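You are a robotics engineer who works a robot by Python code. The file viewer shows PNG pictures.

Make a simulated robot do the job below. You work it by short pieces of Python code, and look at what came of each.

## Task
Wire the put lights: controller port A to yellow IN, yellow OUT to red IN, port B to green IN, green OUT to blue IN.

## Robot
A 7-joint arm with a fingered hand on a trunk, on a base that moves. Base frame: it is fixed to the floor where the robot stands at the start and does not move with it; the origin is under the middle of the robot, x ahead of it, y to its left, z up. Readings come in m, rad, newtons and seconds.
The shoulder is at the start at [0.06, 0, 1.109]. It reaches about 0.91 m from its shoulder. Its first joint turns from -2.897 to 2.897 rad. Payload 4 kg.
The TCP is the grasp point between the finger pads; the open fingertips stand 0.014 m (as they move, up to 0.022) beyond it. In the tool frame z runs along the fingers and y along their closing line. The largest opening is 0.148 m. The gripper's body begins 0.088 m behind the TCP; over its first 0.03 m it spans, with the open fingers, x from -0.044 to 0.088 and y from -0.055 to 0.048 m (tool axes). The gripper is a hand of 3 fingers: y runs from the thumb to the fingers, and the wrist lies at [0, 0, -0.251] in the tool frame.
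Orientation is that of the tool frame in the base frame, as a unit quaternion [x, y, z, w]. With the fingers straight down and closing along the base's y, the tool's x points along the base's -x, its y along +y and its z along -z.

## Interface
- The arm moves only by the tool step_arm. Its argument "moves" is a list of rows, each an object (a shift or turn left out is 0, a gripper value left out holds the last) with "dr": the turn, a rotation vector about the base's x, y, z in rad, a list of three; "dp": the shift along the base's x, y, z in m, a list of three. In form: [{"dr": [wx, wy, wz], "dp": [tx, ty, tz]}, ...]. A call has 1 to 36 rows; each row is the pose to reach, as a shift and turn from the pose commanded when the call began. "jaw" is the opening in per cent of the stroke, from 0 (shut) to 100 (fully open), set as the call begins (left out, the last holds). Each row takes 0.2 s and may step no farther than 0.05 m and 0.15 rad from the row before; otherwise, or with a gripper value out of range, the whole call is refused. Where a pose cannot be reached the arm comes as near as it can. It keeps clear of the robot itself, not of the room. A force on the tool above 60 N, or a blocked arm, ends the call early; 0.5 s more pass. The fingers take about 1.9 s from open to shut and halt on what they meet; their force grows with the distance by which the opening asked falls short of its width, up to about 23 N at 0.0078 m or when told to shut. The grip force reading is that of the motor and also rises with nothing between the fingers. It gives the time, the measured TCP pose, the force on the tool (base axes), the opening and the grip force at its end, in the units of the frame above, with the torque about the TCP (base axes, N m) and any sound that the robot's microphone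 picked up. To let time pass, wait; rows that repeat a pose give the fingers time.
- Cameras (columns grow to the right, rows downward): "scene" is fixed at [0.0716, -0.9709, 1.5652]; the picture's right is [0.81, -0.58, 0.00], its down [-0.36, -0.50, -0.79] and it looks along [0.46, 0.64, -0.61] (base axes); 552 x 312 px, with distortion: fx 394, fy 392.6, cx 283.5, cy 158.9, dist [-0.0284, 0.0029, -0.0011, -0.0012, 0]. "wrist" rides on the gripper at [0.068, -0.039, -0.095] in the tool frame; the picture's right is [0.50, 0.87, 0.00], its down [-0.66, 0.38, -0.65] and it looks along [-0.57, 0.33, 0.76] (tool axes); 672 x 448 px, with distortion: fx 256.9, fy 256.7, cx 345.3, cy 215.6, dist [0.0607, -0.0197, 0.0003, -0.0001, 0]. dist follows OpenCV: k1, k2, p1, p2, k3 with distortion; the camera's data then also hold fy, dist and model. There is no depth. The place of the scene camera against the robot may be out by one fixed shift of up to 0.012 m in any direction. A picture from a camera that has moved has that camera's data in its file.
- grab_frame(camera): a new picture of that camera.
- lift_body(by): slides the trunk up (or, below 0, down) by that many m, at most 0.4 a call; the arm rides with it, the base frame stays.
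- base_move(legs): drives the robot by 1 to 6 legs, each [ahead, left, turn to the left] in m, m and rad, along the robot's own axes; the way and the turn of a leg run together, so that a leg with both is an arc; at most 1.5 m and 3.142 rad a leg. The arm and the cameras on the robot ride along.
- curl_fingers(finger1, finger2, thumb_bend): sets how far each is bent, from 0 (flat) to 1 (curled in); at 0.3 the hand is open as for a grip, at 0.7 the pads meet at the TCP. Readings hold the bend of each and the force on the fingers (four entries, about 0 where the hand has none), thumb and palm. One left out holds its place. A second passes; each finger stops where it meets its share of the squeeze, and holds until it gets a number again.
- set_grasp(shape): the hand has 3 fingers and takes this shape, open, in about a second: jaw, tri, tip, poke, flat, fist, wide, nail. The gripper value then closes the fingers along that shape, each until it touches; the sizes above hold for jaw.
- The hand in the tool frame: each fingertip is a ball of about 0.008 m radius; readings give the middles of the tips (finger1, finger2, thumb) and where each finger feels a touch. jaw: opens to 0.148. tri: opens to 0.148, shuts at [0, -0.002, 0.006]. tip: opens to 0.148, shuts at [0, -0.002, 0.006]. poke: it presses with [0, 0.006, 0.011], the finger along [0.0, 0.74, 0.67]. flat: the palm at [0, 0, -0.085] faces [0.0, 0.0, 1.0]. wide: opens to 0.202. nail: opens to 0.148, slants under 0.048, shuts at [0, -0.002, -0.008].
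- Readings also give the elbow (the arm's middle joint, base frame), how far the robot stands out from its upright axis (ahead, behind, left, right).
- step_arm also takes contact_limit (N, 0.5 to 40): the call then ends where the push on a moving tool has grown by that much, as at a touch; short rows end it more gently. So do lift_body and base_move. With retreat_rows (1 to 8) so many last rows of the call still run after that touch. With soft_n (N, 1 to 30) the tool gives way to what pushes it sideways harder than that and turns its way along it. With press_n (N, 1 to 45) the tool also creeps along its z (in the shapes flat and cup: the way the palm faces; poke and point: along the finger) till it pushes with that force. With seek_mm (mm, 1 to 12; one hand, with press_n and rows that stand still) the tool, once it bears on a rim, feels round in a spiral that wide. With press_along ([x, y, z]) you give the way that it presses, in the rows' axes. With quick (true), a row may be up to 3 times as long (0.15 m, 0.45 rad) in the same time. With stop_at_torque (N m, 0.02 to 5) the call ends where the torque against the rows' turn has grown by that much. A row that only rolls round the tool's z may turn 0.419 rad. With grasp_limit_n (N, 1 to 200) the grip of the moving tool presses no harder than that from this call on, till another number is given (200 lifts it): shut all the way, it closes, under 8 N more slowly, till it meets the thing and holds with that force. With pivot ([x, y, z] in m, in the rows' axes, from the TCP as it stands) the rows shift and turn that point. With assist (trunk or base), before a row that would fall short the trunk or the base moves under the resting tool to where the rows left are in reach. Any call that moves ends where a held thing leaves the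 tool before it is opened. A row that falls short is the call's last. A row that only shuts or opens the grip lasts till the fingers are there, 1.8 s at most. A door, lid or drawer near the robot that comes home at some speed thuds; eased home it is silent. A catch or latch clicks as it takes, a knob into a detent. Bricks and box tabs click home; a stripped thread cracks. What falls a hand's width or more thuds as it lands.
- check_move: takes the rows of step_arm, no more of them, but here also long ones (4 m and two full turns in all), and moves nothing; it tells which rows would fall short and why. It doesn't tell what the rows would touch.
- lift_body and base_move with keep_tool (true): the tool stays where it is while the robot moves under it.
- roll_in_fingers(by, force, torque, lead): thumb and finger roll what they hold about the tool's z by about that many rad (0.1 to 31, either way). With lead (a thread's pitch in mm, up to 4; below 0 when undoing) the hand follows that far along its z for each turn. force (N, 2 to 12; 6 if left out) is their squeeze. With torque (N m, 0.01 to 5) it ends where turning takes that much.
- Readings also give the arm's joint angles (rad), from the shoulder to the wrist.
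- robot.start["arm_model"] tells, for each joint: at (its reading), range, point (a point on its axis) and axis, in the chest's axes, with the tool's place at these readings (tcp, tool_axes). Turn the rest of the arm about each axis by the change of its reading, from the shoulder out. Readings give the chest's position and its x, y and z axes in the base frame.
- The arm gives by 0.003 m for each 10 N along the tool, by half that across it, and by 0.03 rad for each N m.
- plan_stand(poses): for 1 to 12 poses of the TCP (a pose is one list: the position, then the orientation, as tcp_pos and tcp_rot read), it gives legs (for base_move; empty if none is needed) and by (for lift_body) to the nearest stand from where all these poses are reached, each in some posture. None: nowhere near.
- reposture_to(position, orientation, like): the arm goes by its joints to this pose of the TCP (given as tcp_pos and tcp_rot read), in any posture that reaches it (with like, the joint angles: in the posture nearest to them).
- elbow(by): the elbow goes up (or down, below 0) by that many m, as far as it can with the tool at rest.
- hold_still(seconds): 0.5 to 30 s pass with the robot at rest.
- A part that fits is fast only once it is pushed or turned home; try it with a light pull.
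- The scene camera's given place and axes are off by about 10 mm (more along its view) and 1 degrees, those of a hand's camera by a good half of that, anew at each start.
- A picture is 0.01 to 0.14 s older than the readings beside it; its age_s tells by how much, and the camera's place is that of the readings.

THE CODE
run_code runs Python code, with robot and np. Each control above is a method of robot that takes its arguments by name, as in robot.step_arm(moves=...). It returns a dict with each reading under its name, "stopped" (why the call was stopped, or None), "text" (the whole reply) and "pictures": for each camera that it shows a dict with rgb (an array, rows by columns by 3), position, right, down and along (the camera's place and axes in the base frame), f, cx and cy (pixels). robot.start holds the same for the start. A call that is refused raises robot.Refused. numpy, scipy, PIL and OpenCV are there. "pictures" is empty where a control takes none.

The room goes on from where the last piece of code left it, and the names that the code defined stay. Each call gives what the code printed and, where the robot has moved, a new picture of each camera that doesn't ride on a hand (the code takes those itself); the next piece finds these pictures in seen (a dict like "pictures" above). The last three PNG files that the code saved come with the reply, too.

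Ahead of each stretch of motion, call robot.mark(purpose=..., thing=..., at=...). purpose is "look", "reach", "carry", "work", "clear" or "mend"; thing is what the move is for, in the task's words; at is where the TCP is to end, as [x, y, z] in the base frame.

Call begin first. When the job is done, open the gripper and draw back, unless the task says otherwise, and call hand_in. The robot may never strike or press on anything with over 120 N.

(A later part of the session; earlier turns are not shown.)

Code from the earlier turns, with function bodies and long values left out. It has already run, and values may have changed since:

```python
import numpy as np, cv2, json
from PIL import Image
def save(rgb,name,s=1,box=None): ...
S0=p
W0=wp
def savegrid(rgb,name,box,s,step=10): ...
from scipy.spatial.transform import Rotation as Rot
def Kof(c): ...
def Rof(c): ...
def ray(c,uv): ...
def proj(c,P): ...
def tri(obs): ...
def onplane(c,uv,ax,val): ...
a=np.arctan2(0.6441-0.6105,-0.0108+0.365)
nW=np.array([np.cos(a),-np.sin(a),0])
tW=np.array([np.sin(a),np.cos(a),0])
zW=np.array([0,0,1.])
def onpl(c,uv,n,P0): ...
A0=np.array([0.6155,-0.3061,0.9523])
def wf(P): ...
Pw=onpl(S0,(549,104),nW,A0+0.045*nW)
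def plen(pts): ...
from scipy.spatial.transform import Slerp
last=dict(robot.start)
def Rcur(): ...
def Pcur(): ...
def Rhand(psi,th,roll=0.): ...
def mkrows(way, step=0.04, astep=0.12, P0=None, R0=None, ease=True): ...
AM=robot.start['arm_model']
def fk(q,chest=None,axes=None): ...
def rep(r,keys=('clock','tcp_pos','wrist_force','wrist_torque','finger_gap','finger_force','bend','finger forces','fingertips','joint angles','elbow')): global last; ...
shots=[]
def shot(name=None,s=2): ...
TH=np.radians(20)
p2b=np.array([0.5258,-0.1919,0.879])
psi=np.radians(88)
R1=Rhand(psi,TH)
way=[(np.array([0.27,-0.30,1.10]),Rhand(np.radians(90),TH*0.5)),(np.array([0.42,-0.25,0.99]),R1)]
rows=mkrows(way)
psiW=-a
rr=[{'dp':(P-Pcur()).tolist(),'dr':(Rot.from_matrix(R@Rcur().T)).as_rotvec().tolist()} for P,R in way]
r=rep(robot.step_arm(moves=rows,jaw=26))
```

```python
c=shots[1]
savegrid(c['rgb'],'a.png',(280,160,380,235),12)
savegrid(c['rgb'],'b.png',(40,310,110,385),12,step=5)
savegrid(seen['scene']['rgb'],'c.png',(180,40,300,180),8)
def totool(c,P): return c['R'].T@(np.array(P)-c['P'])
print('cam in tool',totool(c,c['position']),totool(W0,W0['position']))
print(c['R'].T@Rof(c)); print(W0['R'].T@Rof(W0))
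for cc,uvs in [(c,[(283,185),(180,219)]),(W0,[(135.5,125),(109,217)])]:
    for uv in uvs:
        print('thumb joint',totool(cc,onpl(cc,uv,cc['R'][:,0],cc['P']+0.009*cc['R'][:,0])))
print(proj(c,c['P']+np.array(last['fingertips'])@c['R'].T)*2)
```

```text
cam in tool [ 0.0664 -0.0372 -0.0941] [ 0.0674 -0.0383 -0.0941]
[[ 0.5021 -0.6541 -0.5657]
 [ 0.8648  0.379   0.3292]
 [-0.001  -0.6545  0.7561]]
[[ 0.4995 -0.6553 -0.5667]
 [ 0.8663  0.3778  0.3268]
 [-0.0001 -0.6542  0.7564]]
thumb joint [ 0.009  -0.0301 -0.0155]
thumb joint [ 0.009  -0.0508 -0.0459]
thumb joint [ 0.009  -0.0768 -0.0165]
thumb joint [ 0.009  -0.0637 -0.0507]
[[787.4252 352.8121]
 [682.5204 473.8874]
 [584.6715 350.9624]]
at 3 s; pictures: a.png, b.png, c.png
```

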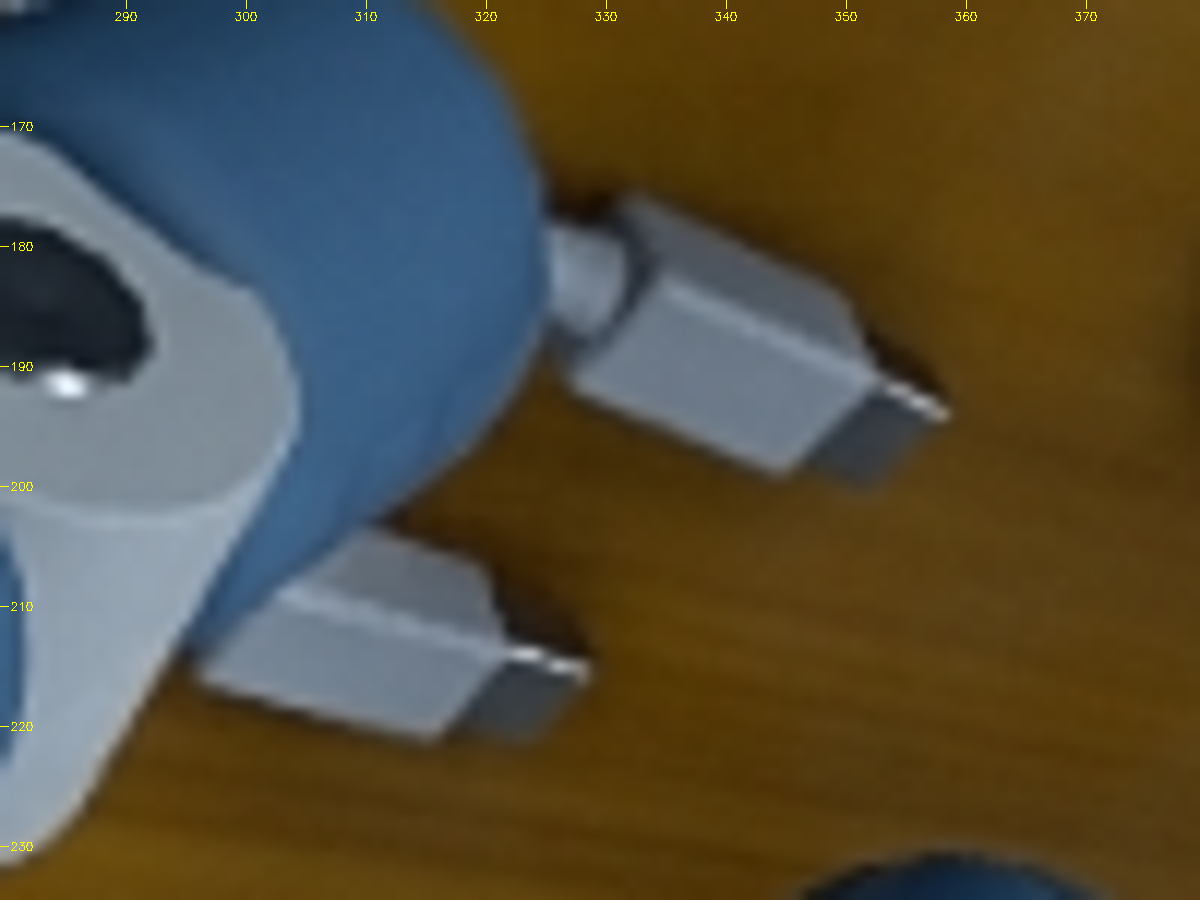

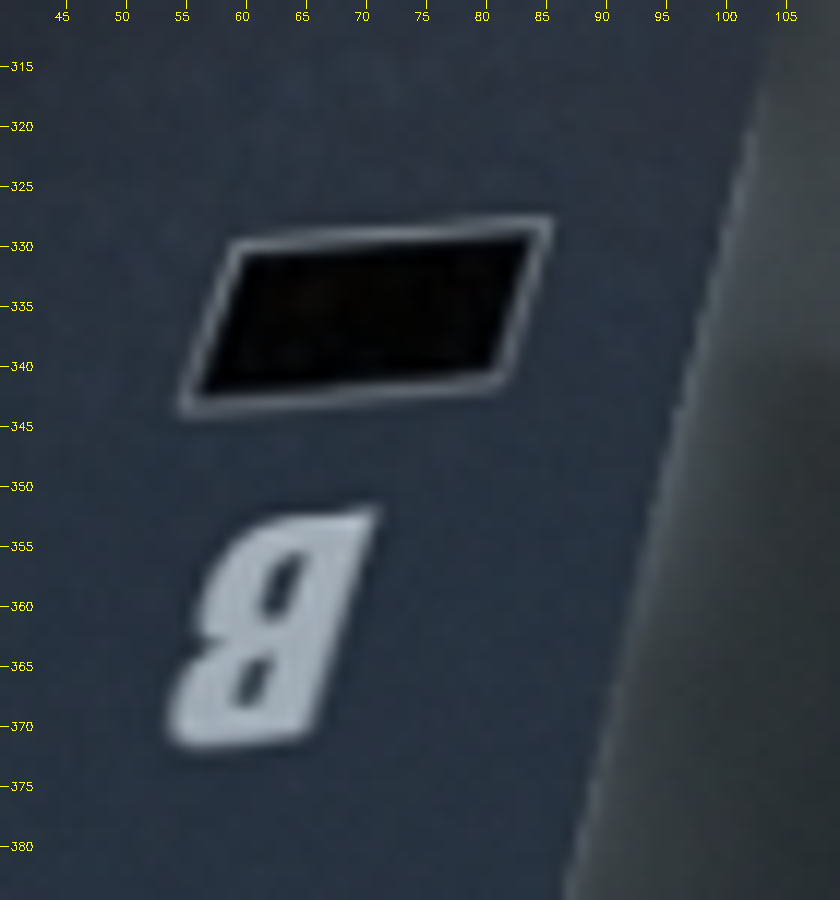

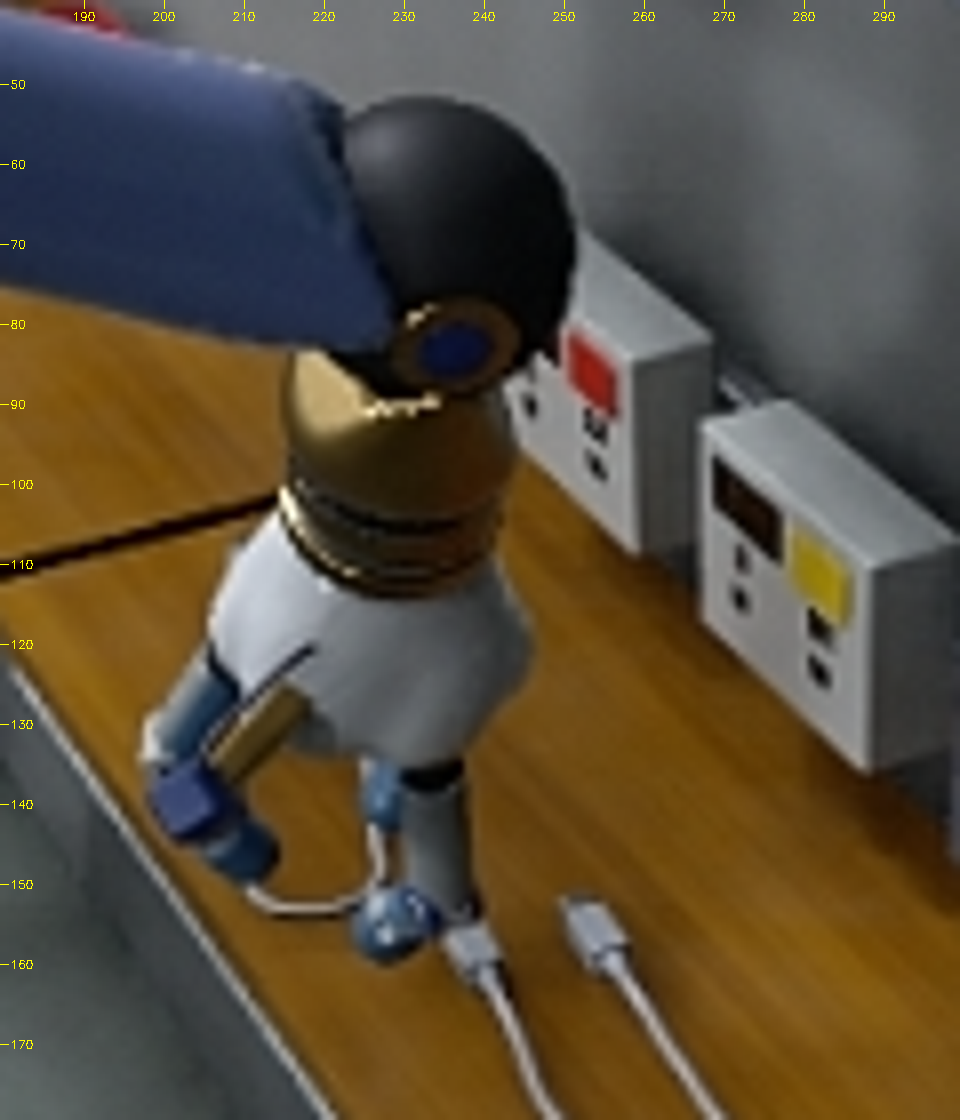

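```python
r=rep(robot.curl_fingers(thumb_bend=1.0))
c=shot('w.png')
```

```text
stopped: None
  clock 4.0
  tcp_pos [0.4193, -0.2514, 0.9903]
  wrist_force [0.2, 1.1, -0.7]
  wrist_torque [0.02, -0.01, 0.03]
  finger_gap 0.0337
  finger_force 0.0
  bend [0.6, 0.6, 1.0]
  finger forces [0.1, 0.1, 0.1, 0.0, 0.0, 0.1]
  fingertips [[0.0246, 0.0125, 0.0058], [-0.023, 0.0122, 0.0058], [0.0005, 0.0278, -0.0336]]
  joint angles [-1.686, -0.808, -2.077, 1.637, -0.396, 1.248, -1.873]
  elbow [0.1201, -0.2522, 1.3304]
  > mean force: [-0.05, 0.18, 0.11]
  wrist(wall frame) [-0.1945 -0.0496  1.2262] elbow [-0.4975  0.0084  1.3299]
shot 2
at 4 s; pictures: scene, w.png
```

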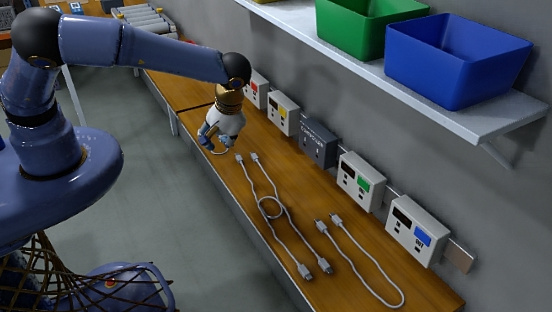

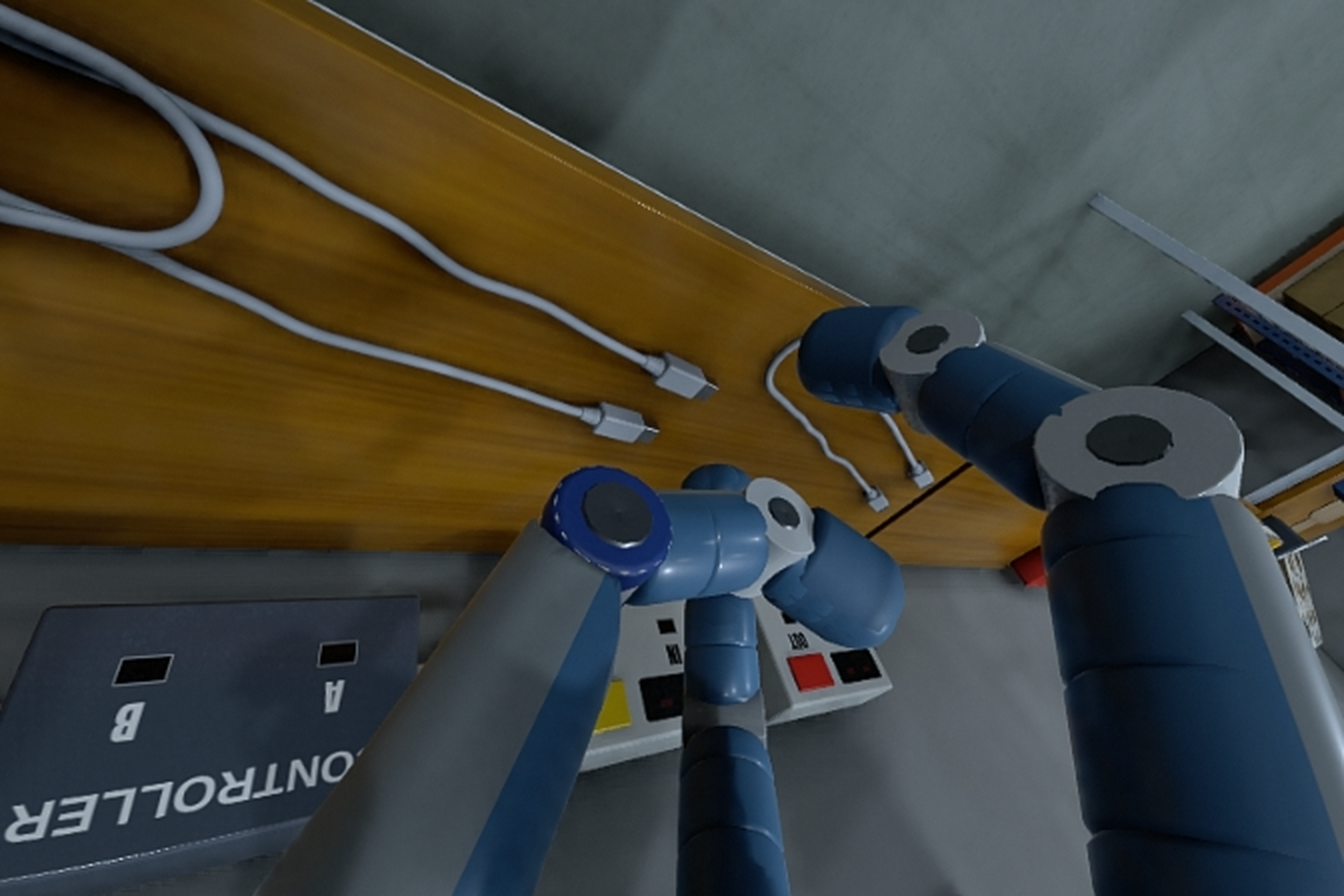

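```python
def crop(rgb,box,s,step=10,gain=1.0):
    x0,y0,x1,y1=[int(v) for v in box]
    im=Image.fromarray(np.clip(255*(rgb/255.)**(1/gain),0,255).astype(np.uint8)).crop((x0,y0,x1,y1)).resize(((x1-x0)*s,(y1-y0)*s),Image.BICUBIC)
    a=np.array(im).copy()
    for x in range((x0//step+1)*step,x1,step):
        X=int((x-x0+0.5)*s); cv2.line(a,(X,0),(X,8),(255,255,0),1); cv2.putText(a,str(x),(X-12,20),cv2.FONT_HERSHEY_SIMPLEX,0.38,(255,255,0),1)
    for y in range((y0//step+1)*step,y1,step):
        Y=int((y-y0+0.5)*s); cv2.line(a,(0,Y),(8,Y),(255,255,0),1); cv2.putText(a,str(y),(10,Y+4),cv2.FONT_HERSHEY_SIMPLEX,0.38,(255,255,0),1)
    return a
Image.fromarray(np.hstack([crop(shots[0]['rgb'],(80,70,200,190),6,gain=1.4),crop(shots[0]['rgb'],(535,70,655,190),6,gain=1.4)])).save('a.png')
Image.fromarray(crop(shots[1]['rgb'],(250,140,500,330),6,gain=1.4)).save('b.png')
Image.fromarray(crop(shots[2]['rgb'],(260,140,510,330),6,gain=1.4)).save('c.png')
```

```text
at 4 s; pictures: a.png, b.png, c.png
```

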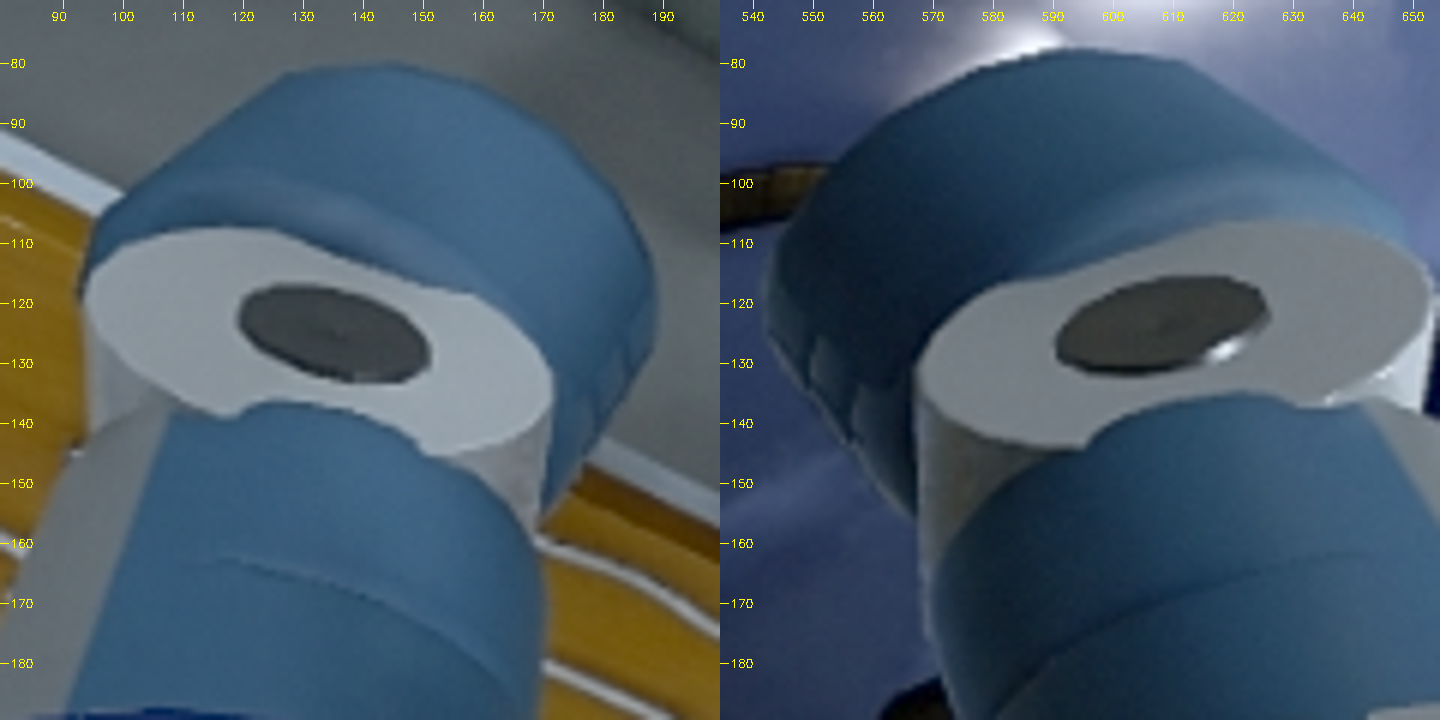

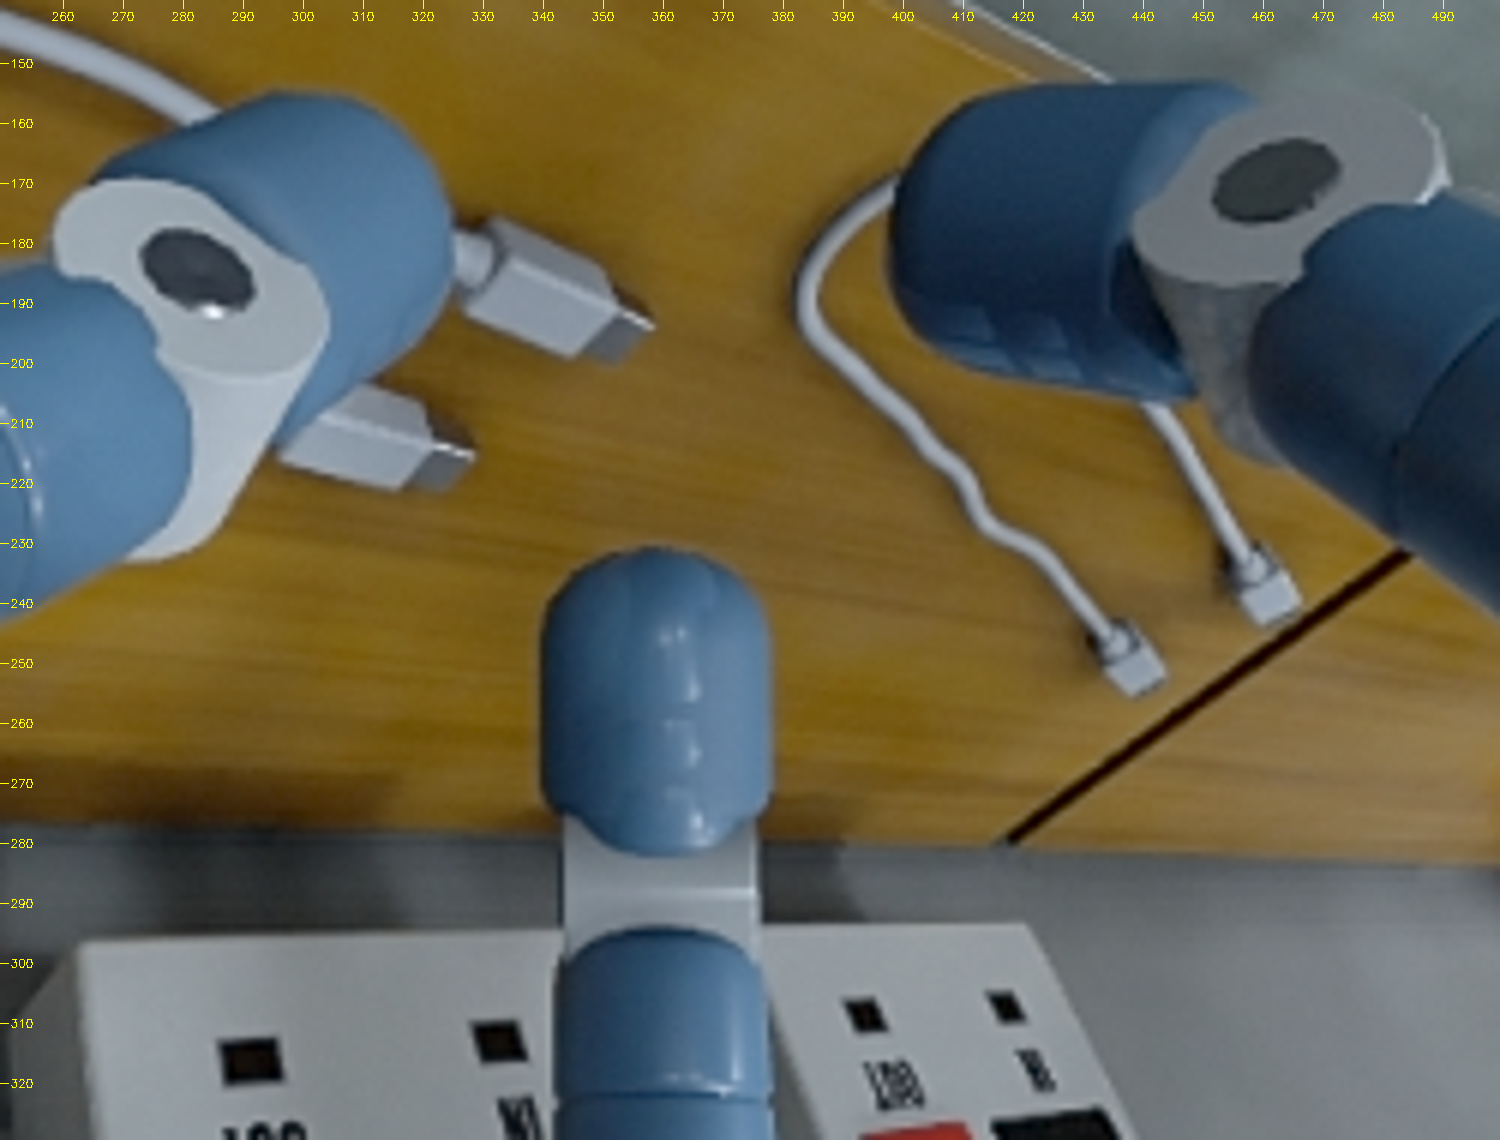

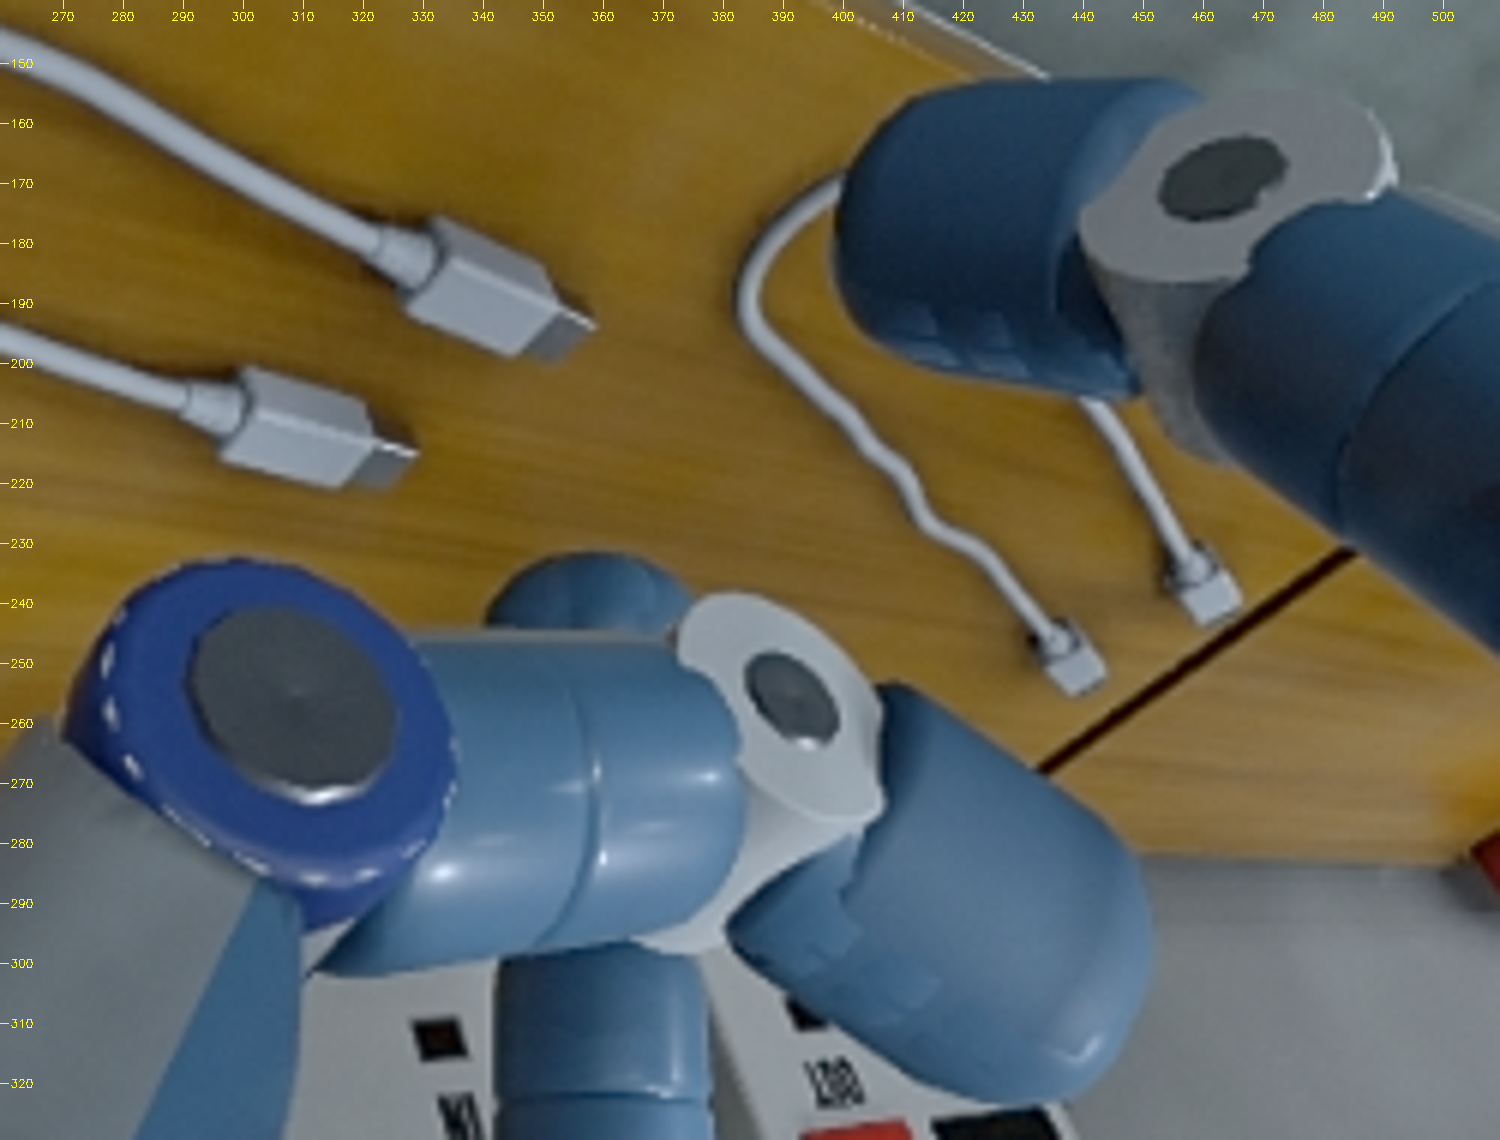

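```python
from scipy.optimize import least_squares
def centroid(rgb,uv,rad):
    g=rgb.astype(float).mean(2); x,y=int(round(uv[0])),int(round(uv[1]))
    sub=g[y-rad:y+rad+1,x-rad:x+rad+1]
    lo=np.percentile(sub,3); bg=np.median(np.r_[sub[0],sub[-1],sub[:,0],sub[:,-1]])
    wgt=np.clip((bg-sub)/(bg-lo),0,1); m=(wgt>0.5).astype(np.uint8)
    n,lab=cv2.connectedComponents(m); 
    best=min(range(1,n),key=lambda i:np.hypot(*(np.argwhere(lab==i).mean(0)-rad)))
    mm=cv2.dilate((lab==best).astype(np.uint8),np.ones((3,3),np.uint8))>0
    wgt=np.clip((wgt-0.15)/0.7,0,1)*mm; Y,X=np.mgrid[y-rad:y+rad+1,x-rad:x+rad+1]
    return (float((wgt*X).sum()/wgt.sum()),float((wgt*Y).sum()/wgt.sum()))
PORT={'rIN':(2,1),'rOUT':(2,-1),'yIN':(1,1),'yOUT':(1,-1),'A':(0,1),'B':(0,-1),'gIN':(-1,1),'gOUT':(-1,-1),'bIN':(-2,1),'bOUT':(-2,-1)}
pobs=[]  # (shot index or 'S', port, uv, sigma)
for k,uv in {'A':(304,143.8),'B':(316.5,155.6),'yIN':(272,114.2),'yOUT':(282,123.3),'rOUT':(254,97.6),'gIN':(344.5,182),'gOUT':(360.2,196.5),'bIN':(396.4,230),'bOUT':(417,249.2),'rIN':(245.8,90)}.items():
    pobs.append(('S',k,centroid(S0['rgb'],uv,4),0.3))
for i,d in {0:{'A':((232.8,278.8),5),'B':((207.5,270.5),5),'yIN':((298,301),4),'yOUT':((278,294.2),4),'rOUT':((334.5,313.5),4)},
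            1:{'B':((70,335.5),19),'yOUT':((291.5,316.3),8),'yIN':((332.7,313),7),'rOUT':((393.8,308.8),6),'rIN':((417,307.3),5)},
            2:{'B':((71.5,334.5),19),'A':((168.5,326.5),13),'yIN':((333,312.7),7)}}.items():
    for k,(uv,rad) in d.items(): pobs.append((i,k,centroid(shots[i]['rgb'],uv,rad),0.3))
for o in pobs: print(o[0],o[1],np.round(o[2],2))
# nominal mount
Cn=np.array([0.068,-0.039,-0.095]); 
Cn=np.array([0.0676,-0.0390,-0.0947])
_al=np.array([-0.5667,0.3272,0.7562]);_al/=np.linalg.norm(_al);_ri=np.array([0.5,0.8660254,0]);_ri-=_al*(_ri@_al);_ri/=np.linalg.norm(_ri)
Rn=np.array([_ri,np.cross(_al,_ri),_al]).T
for c in shots: print(totool(c,c['position']), Rot.from_matrix(c['R'].T@Rof(c)@Rn.T).as_rotvec())
cs=[robot.grab_frame(camera='wrist')['pictures']['wrist'] for i in range(3)]
for q in cs: print(q['position'],q['along'],shots[2]['position'])
```

```text
S A [303.94 144.04]
S B [316.43 155.74]
S yIN [272.08 114.47]
S yOUT [281.89 123.58]
S rOUT [254.06  97.88]
S gIN [344.53 181.84]
S gOUT [360.26 196.44]
S bIN [396.29 229.88]
S bOUT [416.93 249.1 ]
S rIN [245.7   90.15]
0 A [232.87 278.92]
0 B [207.64 270.6 ]
0 yIN [298.02 301.14]
0 yOUT [277.98 294.26]
0 rOUT [334.52 313.8 ]
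1 B [ 69.96 335.76]
1 yOUT [291.4  316.43]
1 yIN [332.7  313.16]
1 rOUT [393.78 308.82]
1 rIN [417.26 307.46]
2 B [ 71.04 334.59]
2 A [168.55 326.34]
2 yIN [332.75 312.74]
[ 0.0674 -0.0383 -0.0941] [0.0001 0.0003 0.0006]
[ 0.0664 -0.0372 -0.0941] [-0.0009  0.0003 -0.0024]
[ 0.0665 -0.0373 -0.094 ] [-0.0017 -0.0001 -0.0024]
[ 0.3508 -0.3162  1.0662] [ 0.5829  0.5479 -0.6   ] [ 0.3508 -0.3162  1.0662]
[ 0.3508 -0.3162  1.0662] [ 0.5829  0.5479 -0.6   ] [ 0.3508 -0.3162  1.0662]
[ 0.3508 -0.3162  1.0662] [ 0.5829  0.5479 -0.6   ] [ 0.3508 -0.3162  1.0662]
at 4 s; pictures: none, as the robot has not moved
```

```python
Cn=np.array([0.0676,-0.0390,-0.0947])
def toolpose(c):
    # tool pose that the camera's given place implies
    R=Rof(c)@Rn.T; U,_,Vt=np.linalg.svd(R); R=U@Vt
    return c['position']-R@Cn,R
def mkcam(base,P,R):
    d=dict(base); d['position']=P; d['right'],d['down'],d['along']=R.T; return d
def camtool(m): return mkcam(W0,Cn+m[:3],Rot.from_rotvec(m[3:6]).as_matrix()@Rn)
def camworld(c,m,dp=np.zeros(6)):
    P,R=toolpose(c); R=Rot.from_rotvec(dp[3:]).as_matrix()@R; P=P+dp[:3]
    ct=camtool(m); return mkcam(c,P+R@ct['position'],R@Rof(ct))
def camscene(s):
    R=Rof(S0); U,_,Vt=np.linalg.svd(R)
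    return mkcam(S0,S0['position']+s[:3],Rot.from_rotvec(s[3:6]).as_matrix()@U@Vt)
def portpos(w,k):
    i,j=PORT[k]; t=np.array([np.sin(w[3]),np.cos(w[3]),0]); return w[:3]+t*(i*w[4]+j*w[5]/2)
ER={'th':np.array([0,-1.,0]),'f1':np.array([0.8660254,0.5,0]),'f2':np.array([-0.8660254,0.5,0])}
ET={'th':np.array([1.,0,0]),'f1':np.array([0.5,-0.8660254,0]),'f2':np.array([0.5,0.8660254,0])}
CFG={'open':(0.082,0.006,0.0003),'mid':(0.0268,0.006,0.0004),'tuck':(-0.0278,-0.0336,0.0007)}
discs=[('open','th','d',(135.3,125.2)),('open','th','m',(109,217)),('open','f1','d',(608.3,123.8)),
       ('mid','th','d',(282.3,184.8)),('mid','th','m',(179.5,219)),('mid','f1','d',(462.2,169.6)),('mid','f1','m',(563.5,220)),
       ('tuck','th','d',(391.4,256)),('tuck','th','m',(308.3,256.5))]
sil=[('mid','f2',[(339.5,250),(341,241),(346,235.3),(352,232),(359,230.5),(367,232.3),(373,236.5),(377,243),(378.3,252),(339.5,265),(378.3,265)]),
('mid','th',[(280,161),(296,154.5),(307,155.3),(316,160.5),(322,168),(325.2,178),(324.5,187),(320,195),(311,203)]),
('mid','f1',[(435,153.2),(422,153.3),(411,155.5),(403,162),(398.5,172),(397.7,182),(400.5,192),(409,199.5),(425,203)]),
('tuck','th',[(430,267),(444,281),(450,289),(451.8,297),(450,309),(445,318.5),(438,323),(428,322.7),(417,319),(404,310)]),
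('open','th',[(127,81.7),(145,80.2),(160,85),(172,92),(183,103),(188.5,114),(188.5,123)]),
('open','f1',[(612,80),(594,77.5),(578,81),(563,88),(551,98),(543.5,109),(541.5,121)]),
('open','f2',[(357.5,289),(342,303),(372.5,303)])]
def capdist(ct,uv,cen,ax,et,rad,L=0.016):
    # distance of the ray from an ellipsoidal capsule's skin
    o,d=ray(ct,uv); M=np.array([np.cross(et,ax)/rad[0],et/rad[1],ax/rad[2]])
    o=M@(o-cen); d=M@d; d/=np.linalg.norm(d)
    zz=np.linspace(-L/rad[2],0,33); Q=np.zeros((33,3)); Q[:,2]=zz; v=Q-o
    return (np.linalg.norm(v-np.outer(v@d,d),axis=1).min()-1)*rad.mean()
def fingres(m,f):
    ct=camtool(m); res=[]; L3,L2,w3,w2,w2t,dl=f[:6]; rad=f[6:9]; out={}
    for n,k in enumerate(CFG):
        a3,a2,dr,dz=f[9+4*n:13+4*n]; r0,z0,sg=CFG[k]; res+=[dr/sg,dz/sg]; out[k]=(r0+dr,z0+dz,a3,a2)
    for k,fi,j,uv in discs:
        r0,z0,a3,a2=out[k]; rr=r0+L3*np.sin(a3); zz=z0-L3*np.cos(a3); w=w3
        if j=='m': rr+=L2*np.sin(a2); zz-=L2*np.cos(a2); w=w2t if fi=='th' else w2
        res+=list((proj(ct,rr*ER[fi]+zz*zW+w*ET[fi])[0]-uv)/(1.0 if j=='d' else 2.0))
    for k,fi,pts in sil:
        r0,z0,a3,a2=out[k]; ax=-np.sin(a3)*ER[fi]+np.cos(a3)*zW
        for uv in pts: res.append(capdist(ct,uv,r0*ER[fi]+z0*zW+dl*ax,ax,ET[fi],rad)/0.0006)
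    res.append((dl+rad[2]-0.008)/0.001)
    return res
extra=[]  # free points: (name, shot, uv, sigma)
def BA(verbose=True,usefing=True):
    global MW,SC,WL,FG,DP,XP
    ids=sorted({o[0] for o in pobs if o[0]!='S'}|{e[1] for e in extra if e[1]!='S'}); names=sorted({e[0] for e in extra})
    xp0=[tri([((camscene(SC) if e[1]=='S' else camworld(shots[e[1]],MW)),e[2]) for e in extra if e[0]==n])[0] for n in names]
    x0=np.r_[MW,SC,WL,FG,np.zeros(6*len(ids)),np.ravel(xp0)]
    def un(x):
        k=18+len(FG); return x[:6],x[6:12],x[12:18],x[18:k],{i:x[k+6*n:k+6*n+6] for n,i in enumerate(ids)},{nm:x[k+6*len(ids)+3*n:][:3] for n,nm in enumerate(names)}
    cache={}
    def fun(x):
        m,s,w,f,dp,xp=un(x); res=list(m[:3]/0.006)+list(m[3:]/0.01)+list(s[:3]/0.012)+list(s[3:]/0.02)
        cams={i:camworld(shots[i],m,dp[i]) for i in ids}; cams['S']=camscene(s)
        for i in ids: res+=list(dp[i][:3]/0.0004)+list(dp[i][3:]/0.0015)
        for i,k,uv,sg in pobs: res+=list((proj(cams[i],portpos(w,k))[0]-uv)/sg)
        for n,i,uv,sg in extra: res+=list((proj(cams[i],xp[n])[0]-uv)/sg)
        key=tuple(np.r_[m,f])
        if key not in cache: cache[key]=fingres(m,f)
        return np.r_[res,np.array(cache[key])*(1 if usefing else 0.01)]
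    so=least_squares(fun,x0,x_scale=0.001,loss='soft_l1',f_scale=2,max_nfev=30)
    MW,SC,WL,FG,DP,XP=un(so.x); sd=np.sqrt(np.diag(np.linalg.pinv(so.jac.T@so.jac)))
    if verbose:
        print('cost',so.cost,len(so.fun)); print('mount',MW,sd[:6]); print('scene',SC,sd[6:12]); print('wall',WL,sd[12:18]); print('fing',FG)
        for i in ids: print(i,DP[i]*1000)
    return so
MW=np.zeros(6);SC=np.zeros(6);WL=np.array([0.613,-0.3355,0.952,a,0.1775,0.059])
FG=np.array([0.022,0.036,0.009,0.01,0.011,0,0.009,0.01,0.009, -0.2,-0.3,0,0, 0.2,0.6,0,0, 1.8,1.2,0,0])
for n,(u0,u1,us) in {'p2a_c':((308.6,243.7),(339.7,191),(238.3,157.0)),'p2b_c':((296.2,250.2),(309,215),(254,156.0))}.items():
    extra+=[(n,0,u0,0.7),(n,1,u1,0.7),(n,'S',us,0.7)]
extra+=[('yBR',0,(269,282.3),0.6),('yBR',1,(262.7,296.3),0.6),('yBR','S',(288,136),0.6),('seam',0,(426,275),1.5),('seam','S',(178,112),1.5)]
so=BA(); print(XP); print(np.round(fingres(MW,FG),1))
```

```text
cost 68.00604528834344 179
mount [-0.0074 -0.0031  0.0093 -0.0026 -0.01    0.0046] [0.0004 0.0003 0.0006 0.0016 0.0026 0.0018]
scene [-0.0004 -0.0108 -0.0009 -0.0047 -0.0148 -0.0027] [0.0076 0.004  0.007  0.0034 0.0103 0.004 ]
wall [ 0.6345 -0.3383  0.9437  0.0933  0.18    0.0599] [0.0016 0.0007 0.001  0.0033 0.0009 0.0004]
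fing [ 0.0225  0.0295  0.0069  0.0016  0.0025 -0.0025  0.0097  0.0098  0.0092 -0.241  -0.34    0.     -0.0002  0.5891  0.5742  0.0002  0.0002  1.8523  1.276
 -0.0005  0.0003]
0 [ 0.0963  0.2166  0.1113  0.6452 -1.2136  2.1659]
1 [-0.055  -0.0408 -0.0789 -0.7903  0.3386 -0.5284]
2 [-0.0403 -0.1605 -0.0307 -0.4221  0.1522 -0.3581]
{'p2a_c': array([ 0.5051, -0.175 ,  0.8726]), 'p2b_c': array([ 0.5482, -0.1921,  0.8706]), 'seam': array([0.4814, 0.2059, 0.8454]), 'yBR': array([ 0.6493, -0.2195,  0.9158])}
[ 0.1 -0.7  0.4  0.4 -0.6  0.4  0.5  0.3 -0.1  1.1  0.4 -0.6 -8.8 -7.2  1.8 -0.4 -3.5  7.3  1.  -0.  -0.3  0.   0.7 -0.1  0.5  0.4 -0.2 -0.5 -0.2 -0.2 -0.1
  0.1  0.4  0.4  0.  -1.   0.6  0.2 -0.2 -0.4 -0.3 -0.  -0.1  0.9  1.6  0.7  1.4  1.4  0.6  0.3  0.6  0.1 -1.9  0.3 -1.3 -0.3 -0.1  0.2  1.   0.9 -0.4 -1.4
 -2.   0.2 -0.3 -0.8 -0.8 -0.3  0.1 -0.   0.1 -0.4 -0.7 -0.5 -0.1  0.3  0.5 -1.2 -0.5  1.  -1.4]
at 4 s; pictures: none, as the robot has not moved
```

```python
rng=np.random.default_rng(0)
def fr2(x,sils=True):
    m,f=x[:6],x[6:]; r=np.array(fingres(m,f))
    return np.r_[r,m[:3]/0.006,m[3:]/0.01,(f[2:5]-[0.009,0.01,0.011])/0.002]
for tr in range(4):
    f0=np.array([0.022,0.036,0.009,0.01,0.011,0,0.009,0.01,0.009, -0.2,-0.3,0,0, 0.1+0.2*tr,0.6,0,0, 1.8,1.2,0,0])
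    so=least_squares(fr2,np.r_[np.zeros(6),f0],x_scale=np.r_[[0.001]*3,[0.003]*3,[0.001]*9,[0.03,0.03,0.001,0.001]*3],max_nfev=60)
    print(so.cost,so.x); 
print(np.round(so.fun,1))
```

```text
81.06492453517258 [-0.0058 -0.0078  0.0077 -0.0244  0.0124 -0.0033  0.0282  0.0271  0.0143  0.0067  0.0095  0.0218  0.0066  0.0071 -0.0138 -0.1929 -0.3188 -0.     -0.
  0.5244  0.6376  0.     -0.      1.5887  1.3078 -0.0001 -0.    ]
110.43172266871142 [-0.0085 -0.0049  0.0095 -0.0194 -0.0013  0.0009  0.0243  0.0301  0.0087  0.0054  0.0068 -0.0022  0.0097  0.0097  0.0083 -0.2645 -0.3339 -0.     -0.0004
  0.5064  0.5444  0.0003  0.0006  1.7319  1.2268 -0.0001  0.0002]
110.43172418371945 [-0.0085 -0.0049  0.0095 -0.0194 -0.0013  0.0009  0.0243  0.0301  0.0087  0.0054  0.0068 -0.0022  0.0097  0.0097  0.0083 -0.2645 -0.3338 -0.     -0.0004
  0.5064  0.5444  0.0003  0.0006  1.7318  1.2268 -0.0001  0.0002]
110.43172443347571 [-0.0085 -0.0049  0.0095 -0.0194 -0.0013  0.0009  0.0243  0.0301  0.0087  0.0054  0.0068 -0.0022  0.0097  0.0097  0.0083 -0.2645 -0.3338 -0.     -0.0004
  0.5064  0.5444  0.0003  0.0006  1.7318  1.2268 -0.0001  0.0002]
[-0.  -1.4  0.7  1.6 -0.1  0.3  0.9  0.5 -0.1  0.6  0.4 -2.3 -5.  -6.1  4.1 -0.2 -3.3  7.2  3.4 -0.9 -0.5 -0.2  0.3 -0.1  0.7  0.4 -0.2 -0.3 -0.  -0.2 -0.3
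 -0.1  0.3  0.8 -0.3  0.2  0.7  0.2 -0.3 -0.6 -0.7 -0.5 -0.4  0.2  1.5  0.3  1.2  1.3  0.7  0.5  0.9  0.7 -2.   0.3 -1.9 -0.9 -0.5  0.   0.9  0.9 -0.3 -0.9
 -2.2  0.2  0.2 -0.1  0.1  0.4  0.7  0.3  0.6 -0.2 -0.8 -0.8 -0.7 -0.4 -0.2 -0.8 -0.6  1.2 -1.9 -1.4 -0.8  1.6 -1.9 -0.1  0.1 -0.2 -2.3 -2.1]
at 4 s; pictures: none, as the robot has not moved
```

```python
CFG={'open':(0.082,0.006,0.0003),'mid':(0.0270,0.006,0.0004),'midT':(0.0268,0.006,0.0005),'tuck':(-0.0278,-0.0336,0.0007)}
discs=[(('midT' if (k=='mid' and fi=='th') else k),fi,j,uv) for k,fi,j,uv in discs]
sil=[(('midT' if (k=='mid' and fi=='th') else k),fi,p) for k,fi,p in sil]
f0=np.array([0.024,0.032,0.009,0.01,0.011,-0.001,0.009,0.01,0.009, -0.25,-0.3,0,0, 0.6,0.5,0,0, 0.3,0.6,0,0, 1.8,1.2,0,0])
so=least_squares(fr2,np.r_[-0.006,-0.003,0.008,0,0,0,f0],x_scale=np.r_[[0.001]*3,[0.003]*3,[0.001]*9,[0.03,0.03,0.001,0.001]*4],max_nfev=60)
print(so.cost,so.x); print(np.round(so.fun,1))
MW=so.x[:6];FG=so.x[6:]
extra=[e for e in extra if e[0]!='seam']
so=BA(); print(XP); print(np.round(fingres(MW,FG),1))
```

```text
17.121801243651856 [-0.0076 -0.0025  0.0087  0.0027 -0.0044  0.006   0.0213  0.0364  0.006   0.01    0.0099 -0.003   0.0098  0.0099  0.0101 -0.2203 -0.3851  0.     -0.0004
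  0.7883  0.2825 -0.0002  0.0002  0.4158  0.5195  0.0005  0.0005  1.9297  1.0959 -0.0003  0.0003]
[ 0.1 -1.3 -0.6  0.5  1.   1.1 -0.4  0.5 -0.2  0.5  0.  -0.5 -0.3 -0.7 -0.3 -0.1 -0.3  0.4  0.4  0.2  0.   0.   0.5 -0.1  0.1 -0.   0.2  0.4 -0.3 -0.8 -0.6
 -0.3  0.1  0.3  0.5  0.2  0.4  0.8  0.7  0.4 -0.1 -0.4 -0.3 -0.1 -0.2 -0.3  0.4  0.4  1.1  1.   0.3  0.1  0.7  0.3 -0.4 -0.1 -1.2 -0.2 -0.   0.2  1.   1.
 -0.3 -1.4 -1.9  0.5 -0.  -0.6 -0.6 -0.2  0.2 -0.1  0.2 -0.3 -0.7 -0.6 -0.3  0.1  0.2 -0.1 -0.6  0.9 -0.9 -1.3 -0.4  1.5  0.3 -0.4  0.6 -1.5  0.  -0.5]
cost 22.348516327760958 177
mount [-0.0071 -0.0029  0.0092 -0.0015 -0.0111  0.0045] [0.0004 0.0003 0.0006 0.0016 0.0025 0.0017]
scene [ 0.0002 -0.0114 -0.0005 -0.0047 -0.0148 -0.0019] [0.0077 0.0041 0.007  0.0034 0.0105 0.004 ]
wall [ 0.6346 -0.3384  0.944   0.0925  0.1801  0.06  ] [0.0016 0.0007 0.001  0.0033 0.0009 0.0004]
fing [ 0.0214  0.035   0.0063  0.0085  0.0085 -0.0029  0.0098  0.0099  0.0099 -0.2227 -0.3749  0.     -0.0003  0.7863  0.3188 -0.0002  0.0001  0.4162  0.5589
  0.0006  0.0004  1.9227  1.1347 -0.0002  0.0002]
0 [ 0.0681  0.2282  0.0751  0.771  -0.7753  2.2717]
1 [-0.0467 -0.0603 -0.0544 -0.334   0.2096 -0.4832]
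2 [-0.0214 -0.1505 -0.0201 -0.204   0.0867 -0.4045]
{'p2a_c': array([ 0.5049, -0.1753,  0.8729]), 'p2b_c': array([ 0.5481, -0.1922,  0.8709]), 'yBR': array([ 0.6493, -0.2196,  0.9161])}
[ 0.1 -1.1 -0.5  0.3  1.1  0.7 -0.3  0.3 -0.2  0.2 -0.   0.1 -0.2 -0.3 -0.3 -0.1 -0.1  0.1  0.5  0.3 -0.  -0.   0.7  0.2  0.3 -0.1  0.1  0.1 -0.6 -0.9 -0.7
 -0.4 -0.   0.3  0.6  0.   0.5  0.7  0.6  0.3 -0.1 -0.3 -0.2 -0.  -0.2 -0.4  0.4  0.3  1.1  1.1  0.4  0.3  0.7  0.3 -0.5  0.1 -1.   0.1  0.3  0.5  1.2  1.2
 -0.3 -1.6 -2.2  0.2 -0.2 -0.7 -0.7 -0.2  0.2 -0.1  0.2 -0.2 -0.5 -0.4 -0.1  0.3  0.3 -1.1 -1.   1.  -1. ]
at 4 s; pictures: none, as the robot has not moved
```

```python
Image.fromarray(crop(shots[2]['rgb'],(280,170,365,228),17,step=5,gain=1.3)).save('a.png')
c2=camworld(shots[2],MW,DP[2])
for uv in [(59.2,329.7),(85,328),(81.3,341.3),(55,343.3)]:
    c1=camworld(shots[1],MW,DP[1]); nn=np.array([np.cos(WL[3]),-np.sin(WL[3]),0]); tt=np.array([np.sin(WL[3]),np.cos(WL[3]),0])
    P=onpl(c1,uv,nn,WL[:3])-portpos(WL,'B'); print(P@tt,P[2])
```

```text
-0.006780086382003598 -0.005161914716787286
0.0069107330947583085 -0.005060077687552678
0.007090906664110698 0.0048802812401483875
-0.006490203327334039 0.004600458428878129
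at 4 s; pictures: a.png
```

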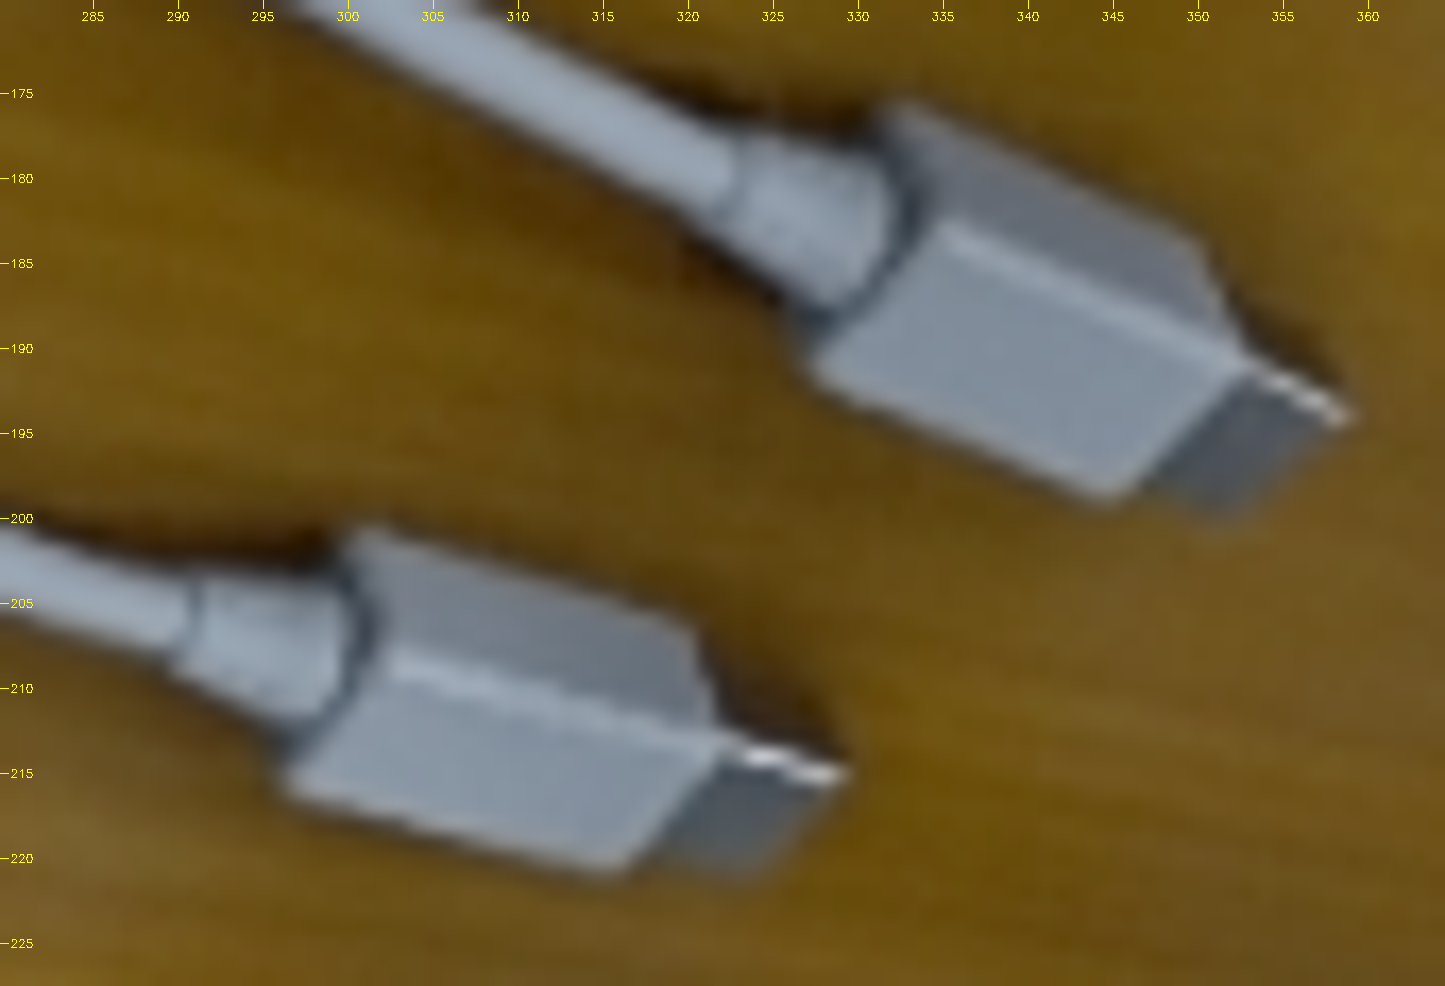

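```python
def plugpt(pose,v):
    d=np.array([np.cos(pose[3]),np.sin(pose[3]),0]); l=np.array([-d[1],d[0],0]); return pose[:3]+v[0]*d+v[1]*l+v[2]*zW
cor={'a':[((-1,1,1),(335,182.8)),((-1,-1,1),(326.8,191.7)),((1,1,1),(353,191)),((1,-1,1),(344.7,199.6)),((-1,1,-1),(332.3,174.8)),((1,1,-1),(350.3,183.7)),('nL',(359.3,194)),('nR',(351.7,200.6))],
     'b':[((-1,1,1),(302.6,208.3)),((-1,-1,1),(295.8,216.3)),((1,1,1),(322.3,213)),((1,-1,1),(315.7,221.6)),((-1,1,-1),(300.5,199.8)),((1,1,-1),(320.3,206)),('nL',(329.6,215)),('nR',(323.3,221.8))]}
def fu(x):
    res=[];hs=x[:3]; 
    for n,k in enumerate('ab'):
        pose=np.array([x[4+3*n],x[5+3*n],0.871,x[6+3*n]])
        for v,uv in cor[k]:
            vv=np.array([hs[0]+x[3],0.00585*(1 if v=='nL' else -1),0.004]) if isinstance(v,str) else np.array(v)*hs
            res+=list(proj(c2,plugpt(pose,vv))[0]-uv)
    return res
so=least_squares(fu,[0.013,0.007,0.006,0.012,0.505,-0.175,1.5,0.548,-0.192,1.5],x_scale=0.001); print(so.x,np.round(so.fun,1)); print(np.degrees(so.x[[6,9]]))
```

```text
[ 0.0132  0.007   0.0058  0.0113  0.5028 -0.1776  1.3358  0.5432 -0.1957  1.3963] [ 0.3 -0.2 -0.2  0.1  0.3  0.1  0.  -0.1 -0.1  0.1 -0.3 -0.  -0.3 -0.1  0.3  0.1  0.  -0.3 -0.1  0.   0.3  0.6 -0.1 -0.3 -0.   0.2 -0.2 -0.  -0.2  0.2  0.3
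 -0.4]
[76.5344 80.0039]
at 4 s; pictures: none, as the robot has not moved
```

```python
PIN=np.array([0,0.0092,0.005])
HS=np.array([0.0132,0.007,0.0059]); NOSE=0.0115; NS=np.array([0.00585,0.004])
def plug_edges():
    E=[]
    def box(x0,x1,hy,hz):
        V=[np.array([x,y,z]) for x in (x0,x1) for y in (-hy,hy) for z in (-hz,hz)]
        for i in range(8):
            for j in range(i+1,8):
                if bin(i^j).count('1')==1: E.append((V[i],V[j]))
    box(-HS[0],HS[0],HS[1],HS[2]); box(HS[0],HS[0]+NOSE,NS[0],NS[1]); return E
def drawplug(img,cam,P,R,box,s,col=(255,0,0)):
    for p,q in plug_edges():
        u=(proj(cam,[P+R@p,P+R@q])-box[:2]+0.5)*s
        cv2.line(img,tuple(np.round(u[0]*16).astype(int)),tuple(np.round(u[1]*16).astype(int)),col,1,cv2.LINE_AA,4)
def plug_in_tool(th,back=0.005,below=0.003):
    d=np.array([0,np.cos(th),np.sin(th)]); up=np.array([0,np.sin(th),-np.cos(th)])
    return PIN+back*d-below*up, np.array([d,np.cross(up,d),up]).T
box=np.array([280,140,520,330]); img=crop(shots[2]['rgb'],box,6,gain=1.3)
for th,col in [(15,(255,0,0)),(25,(0,255,0)),(40,(255,255,255))]:
    drawplug(img,camtool(MW),*plug_in_tool(np.radians(th)),box,6,col)
Image.fromarray(img).save('a.png')
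```

```text
at 4 s; pictures: a.png
```

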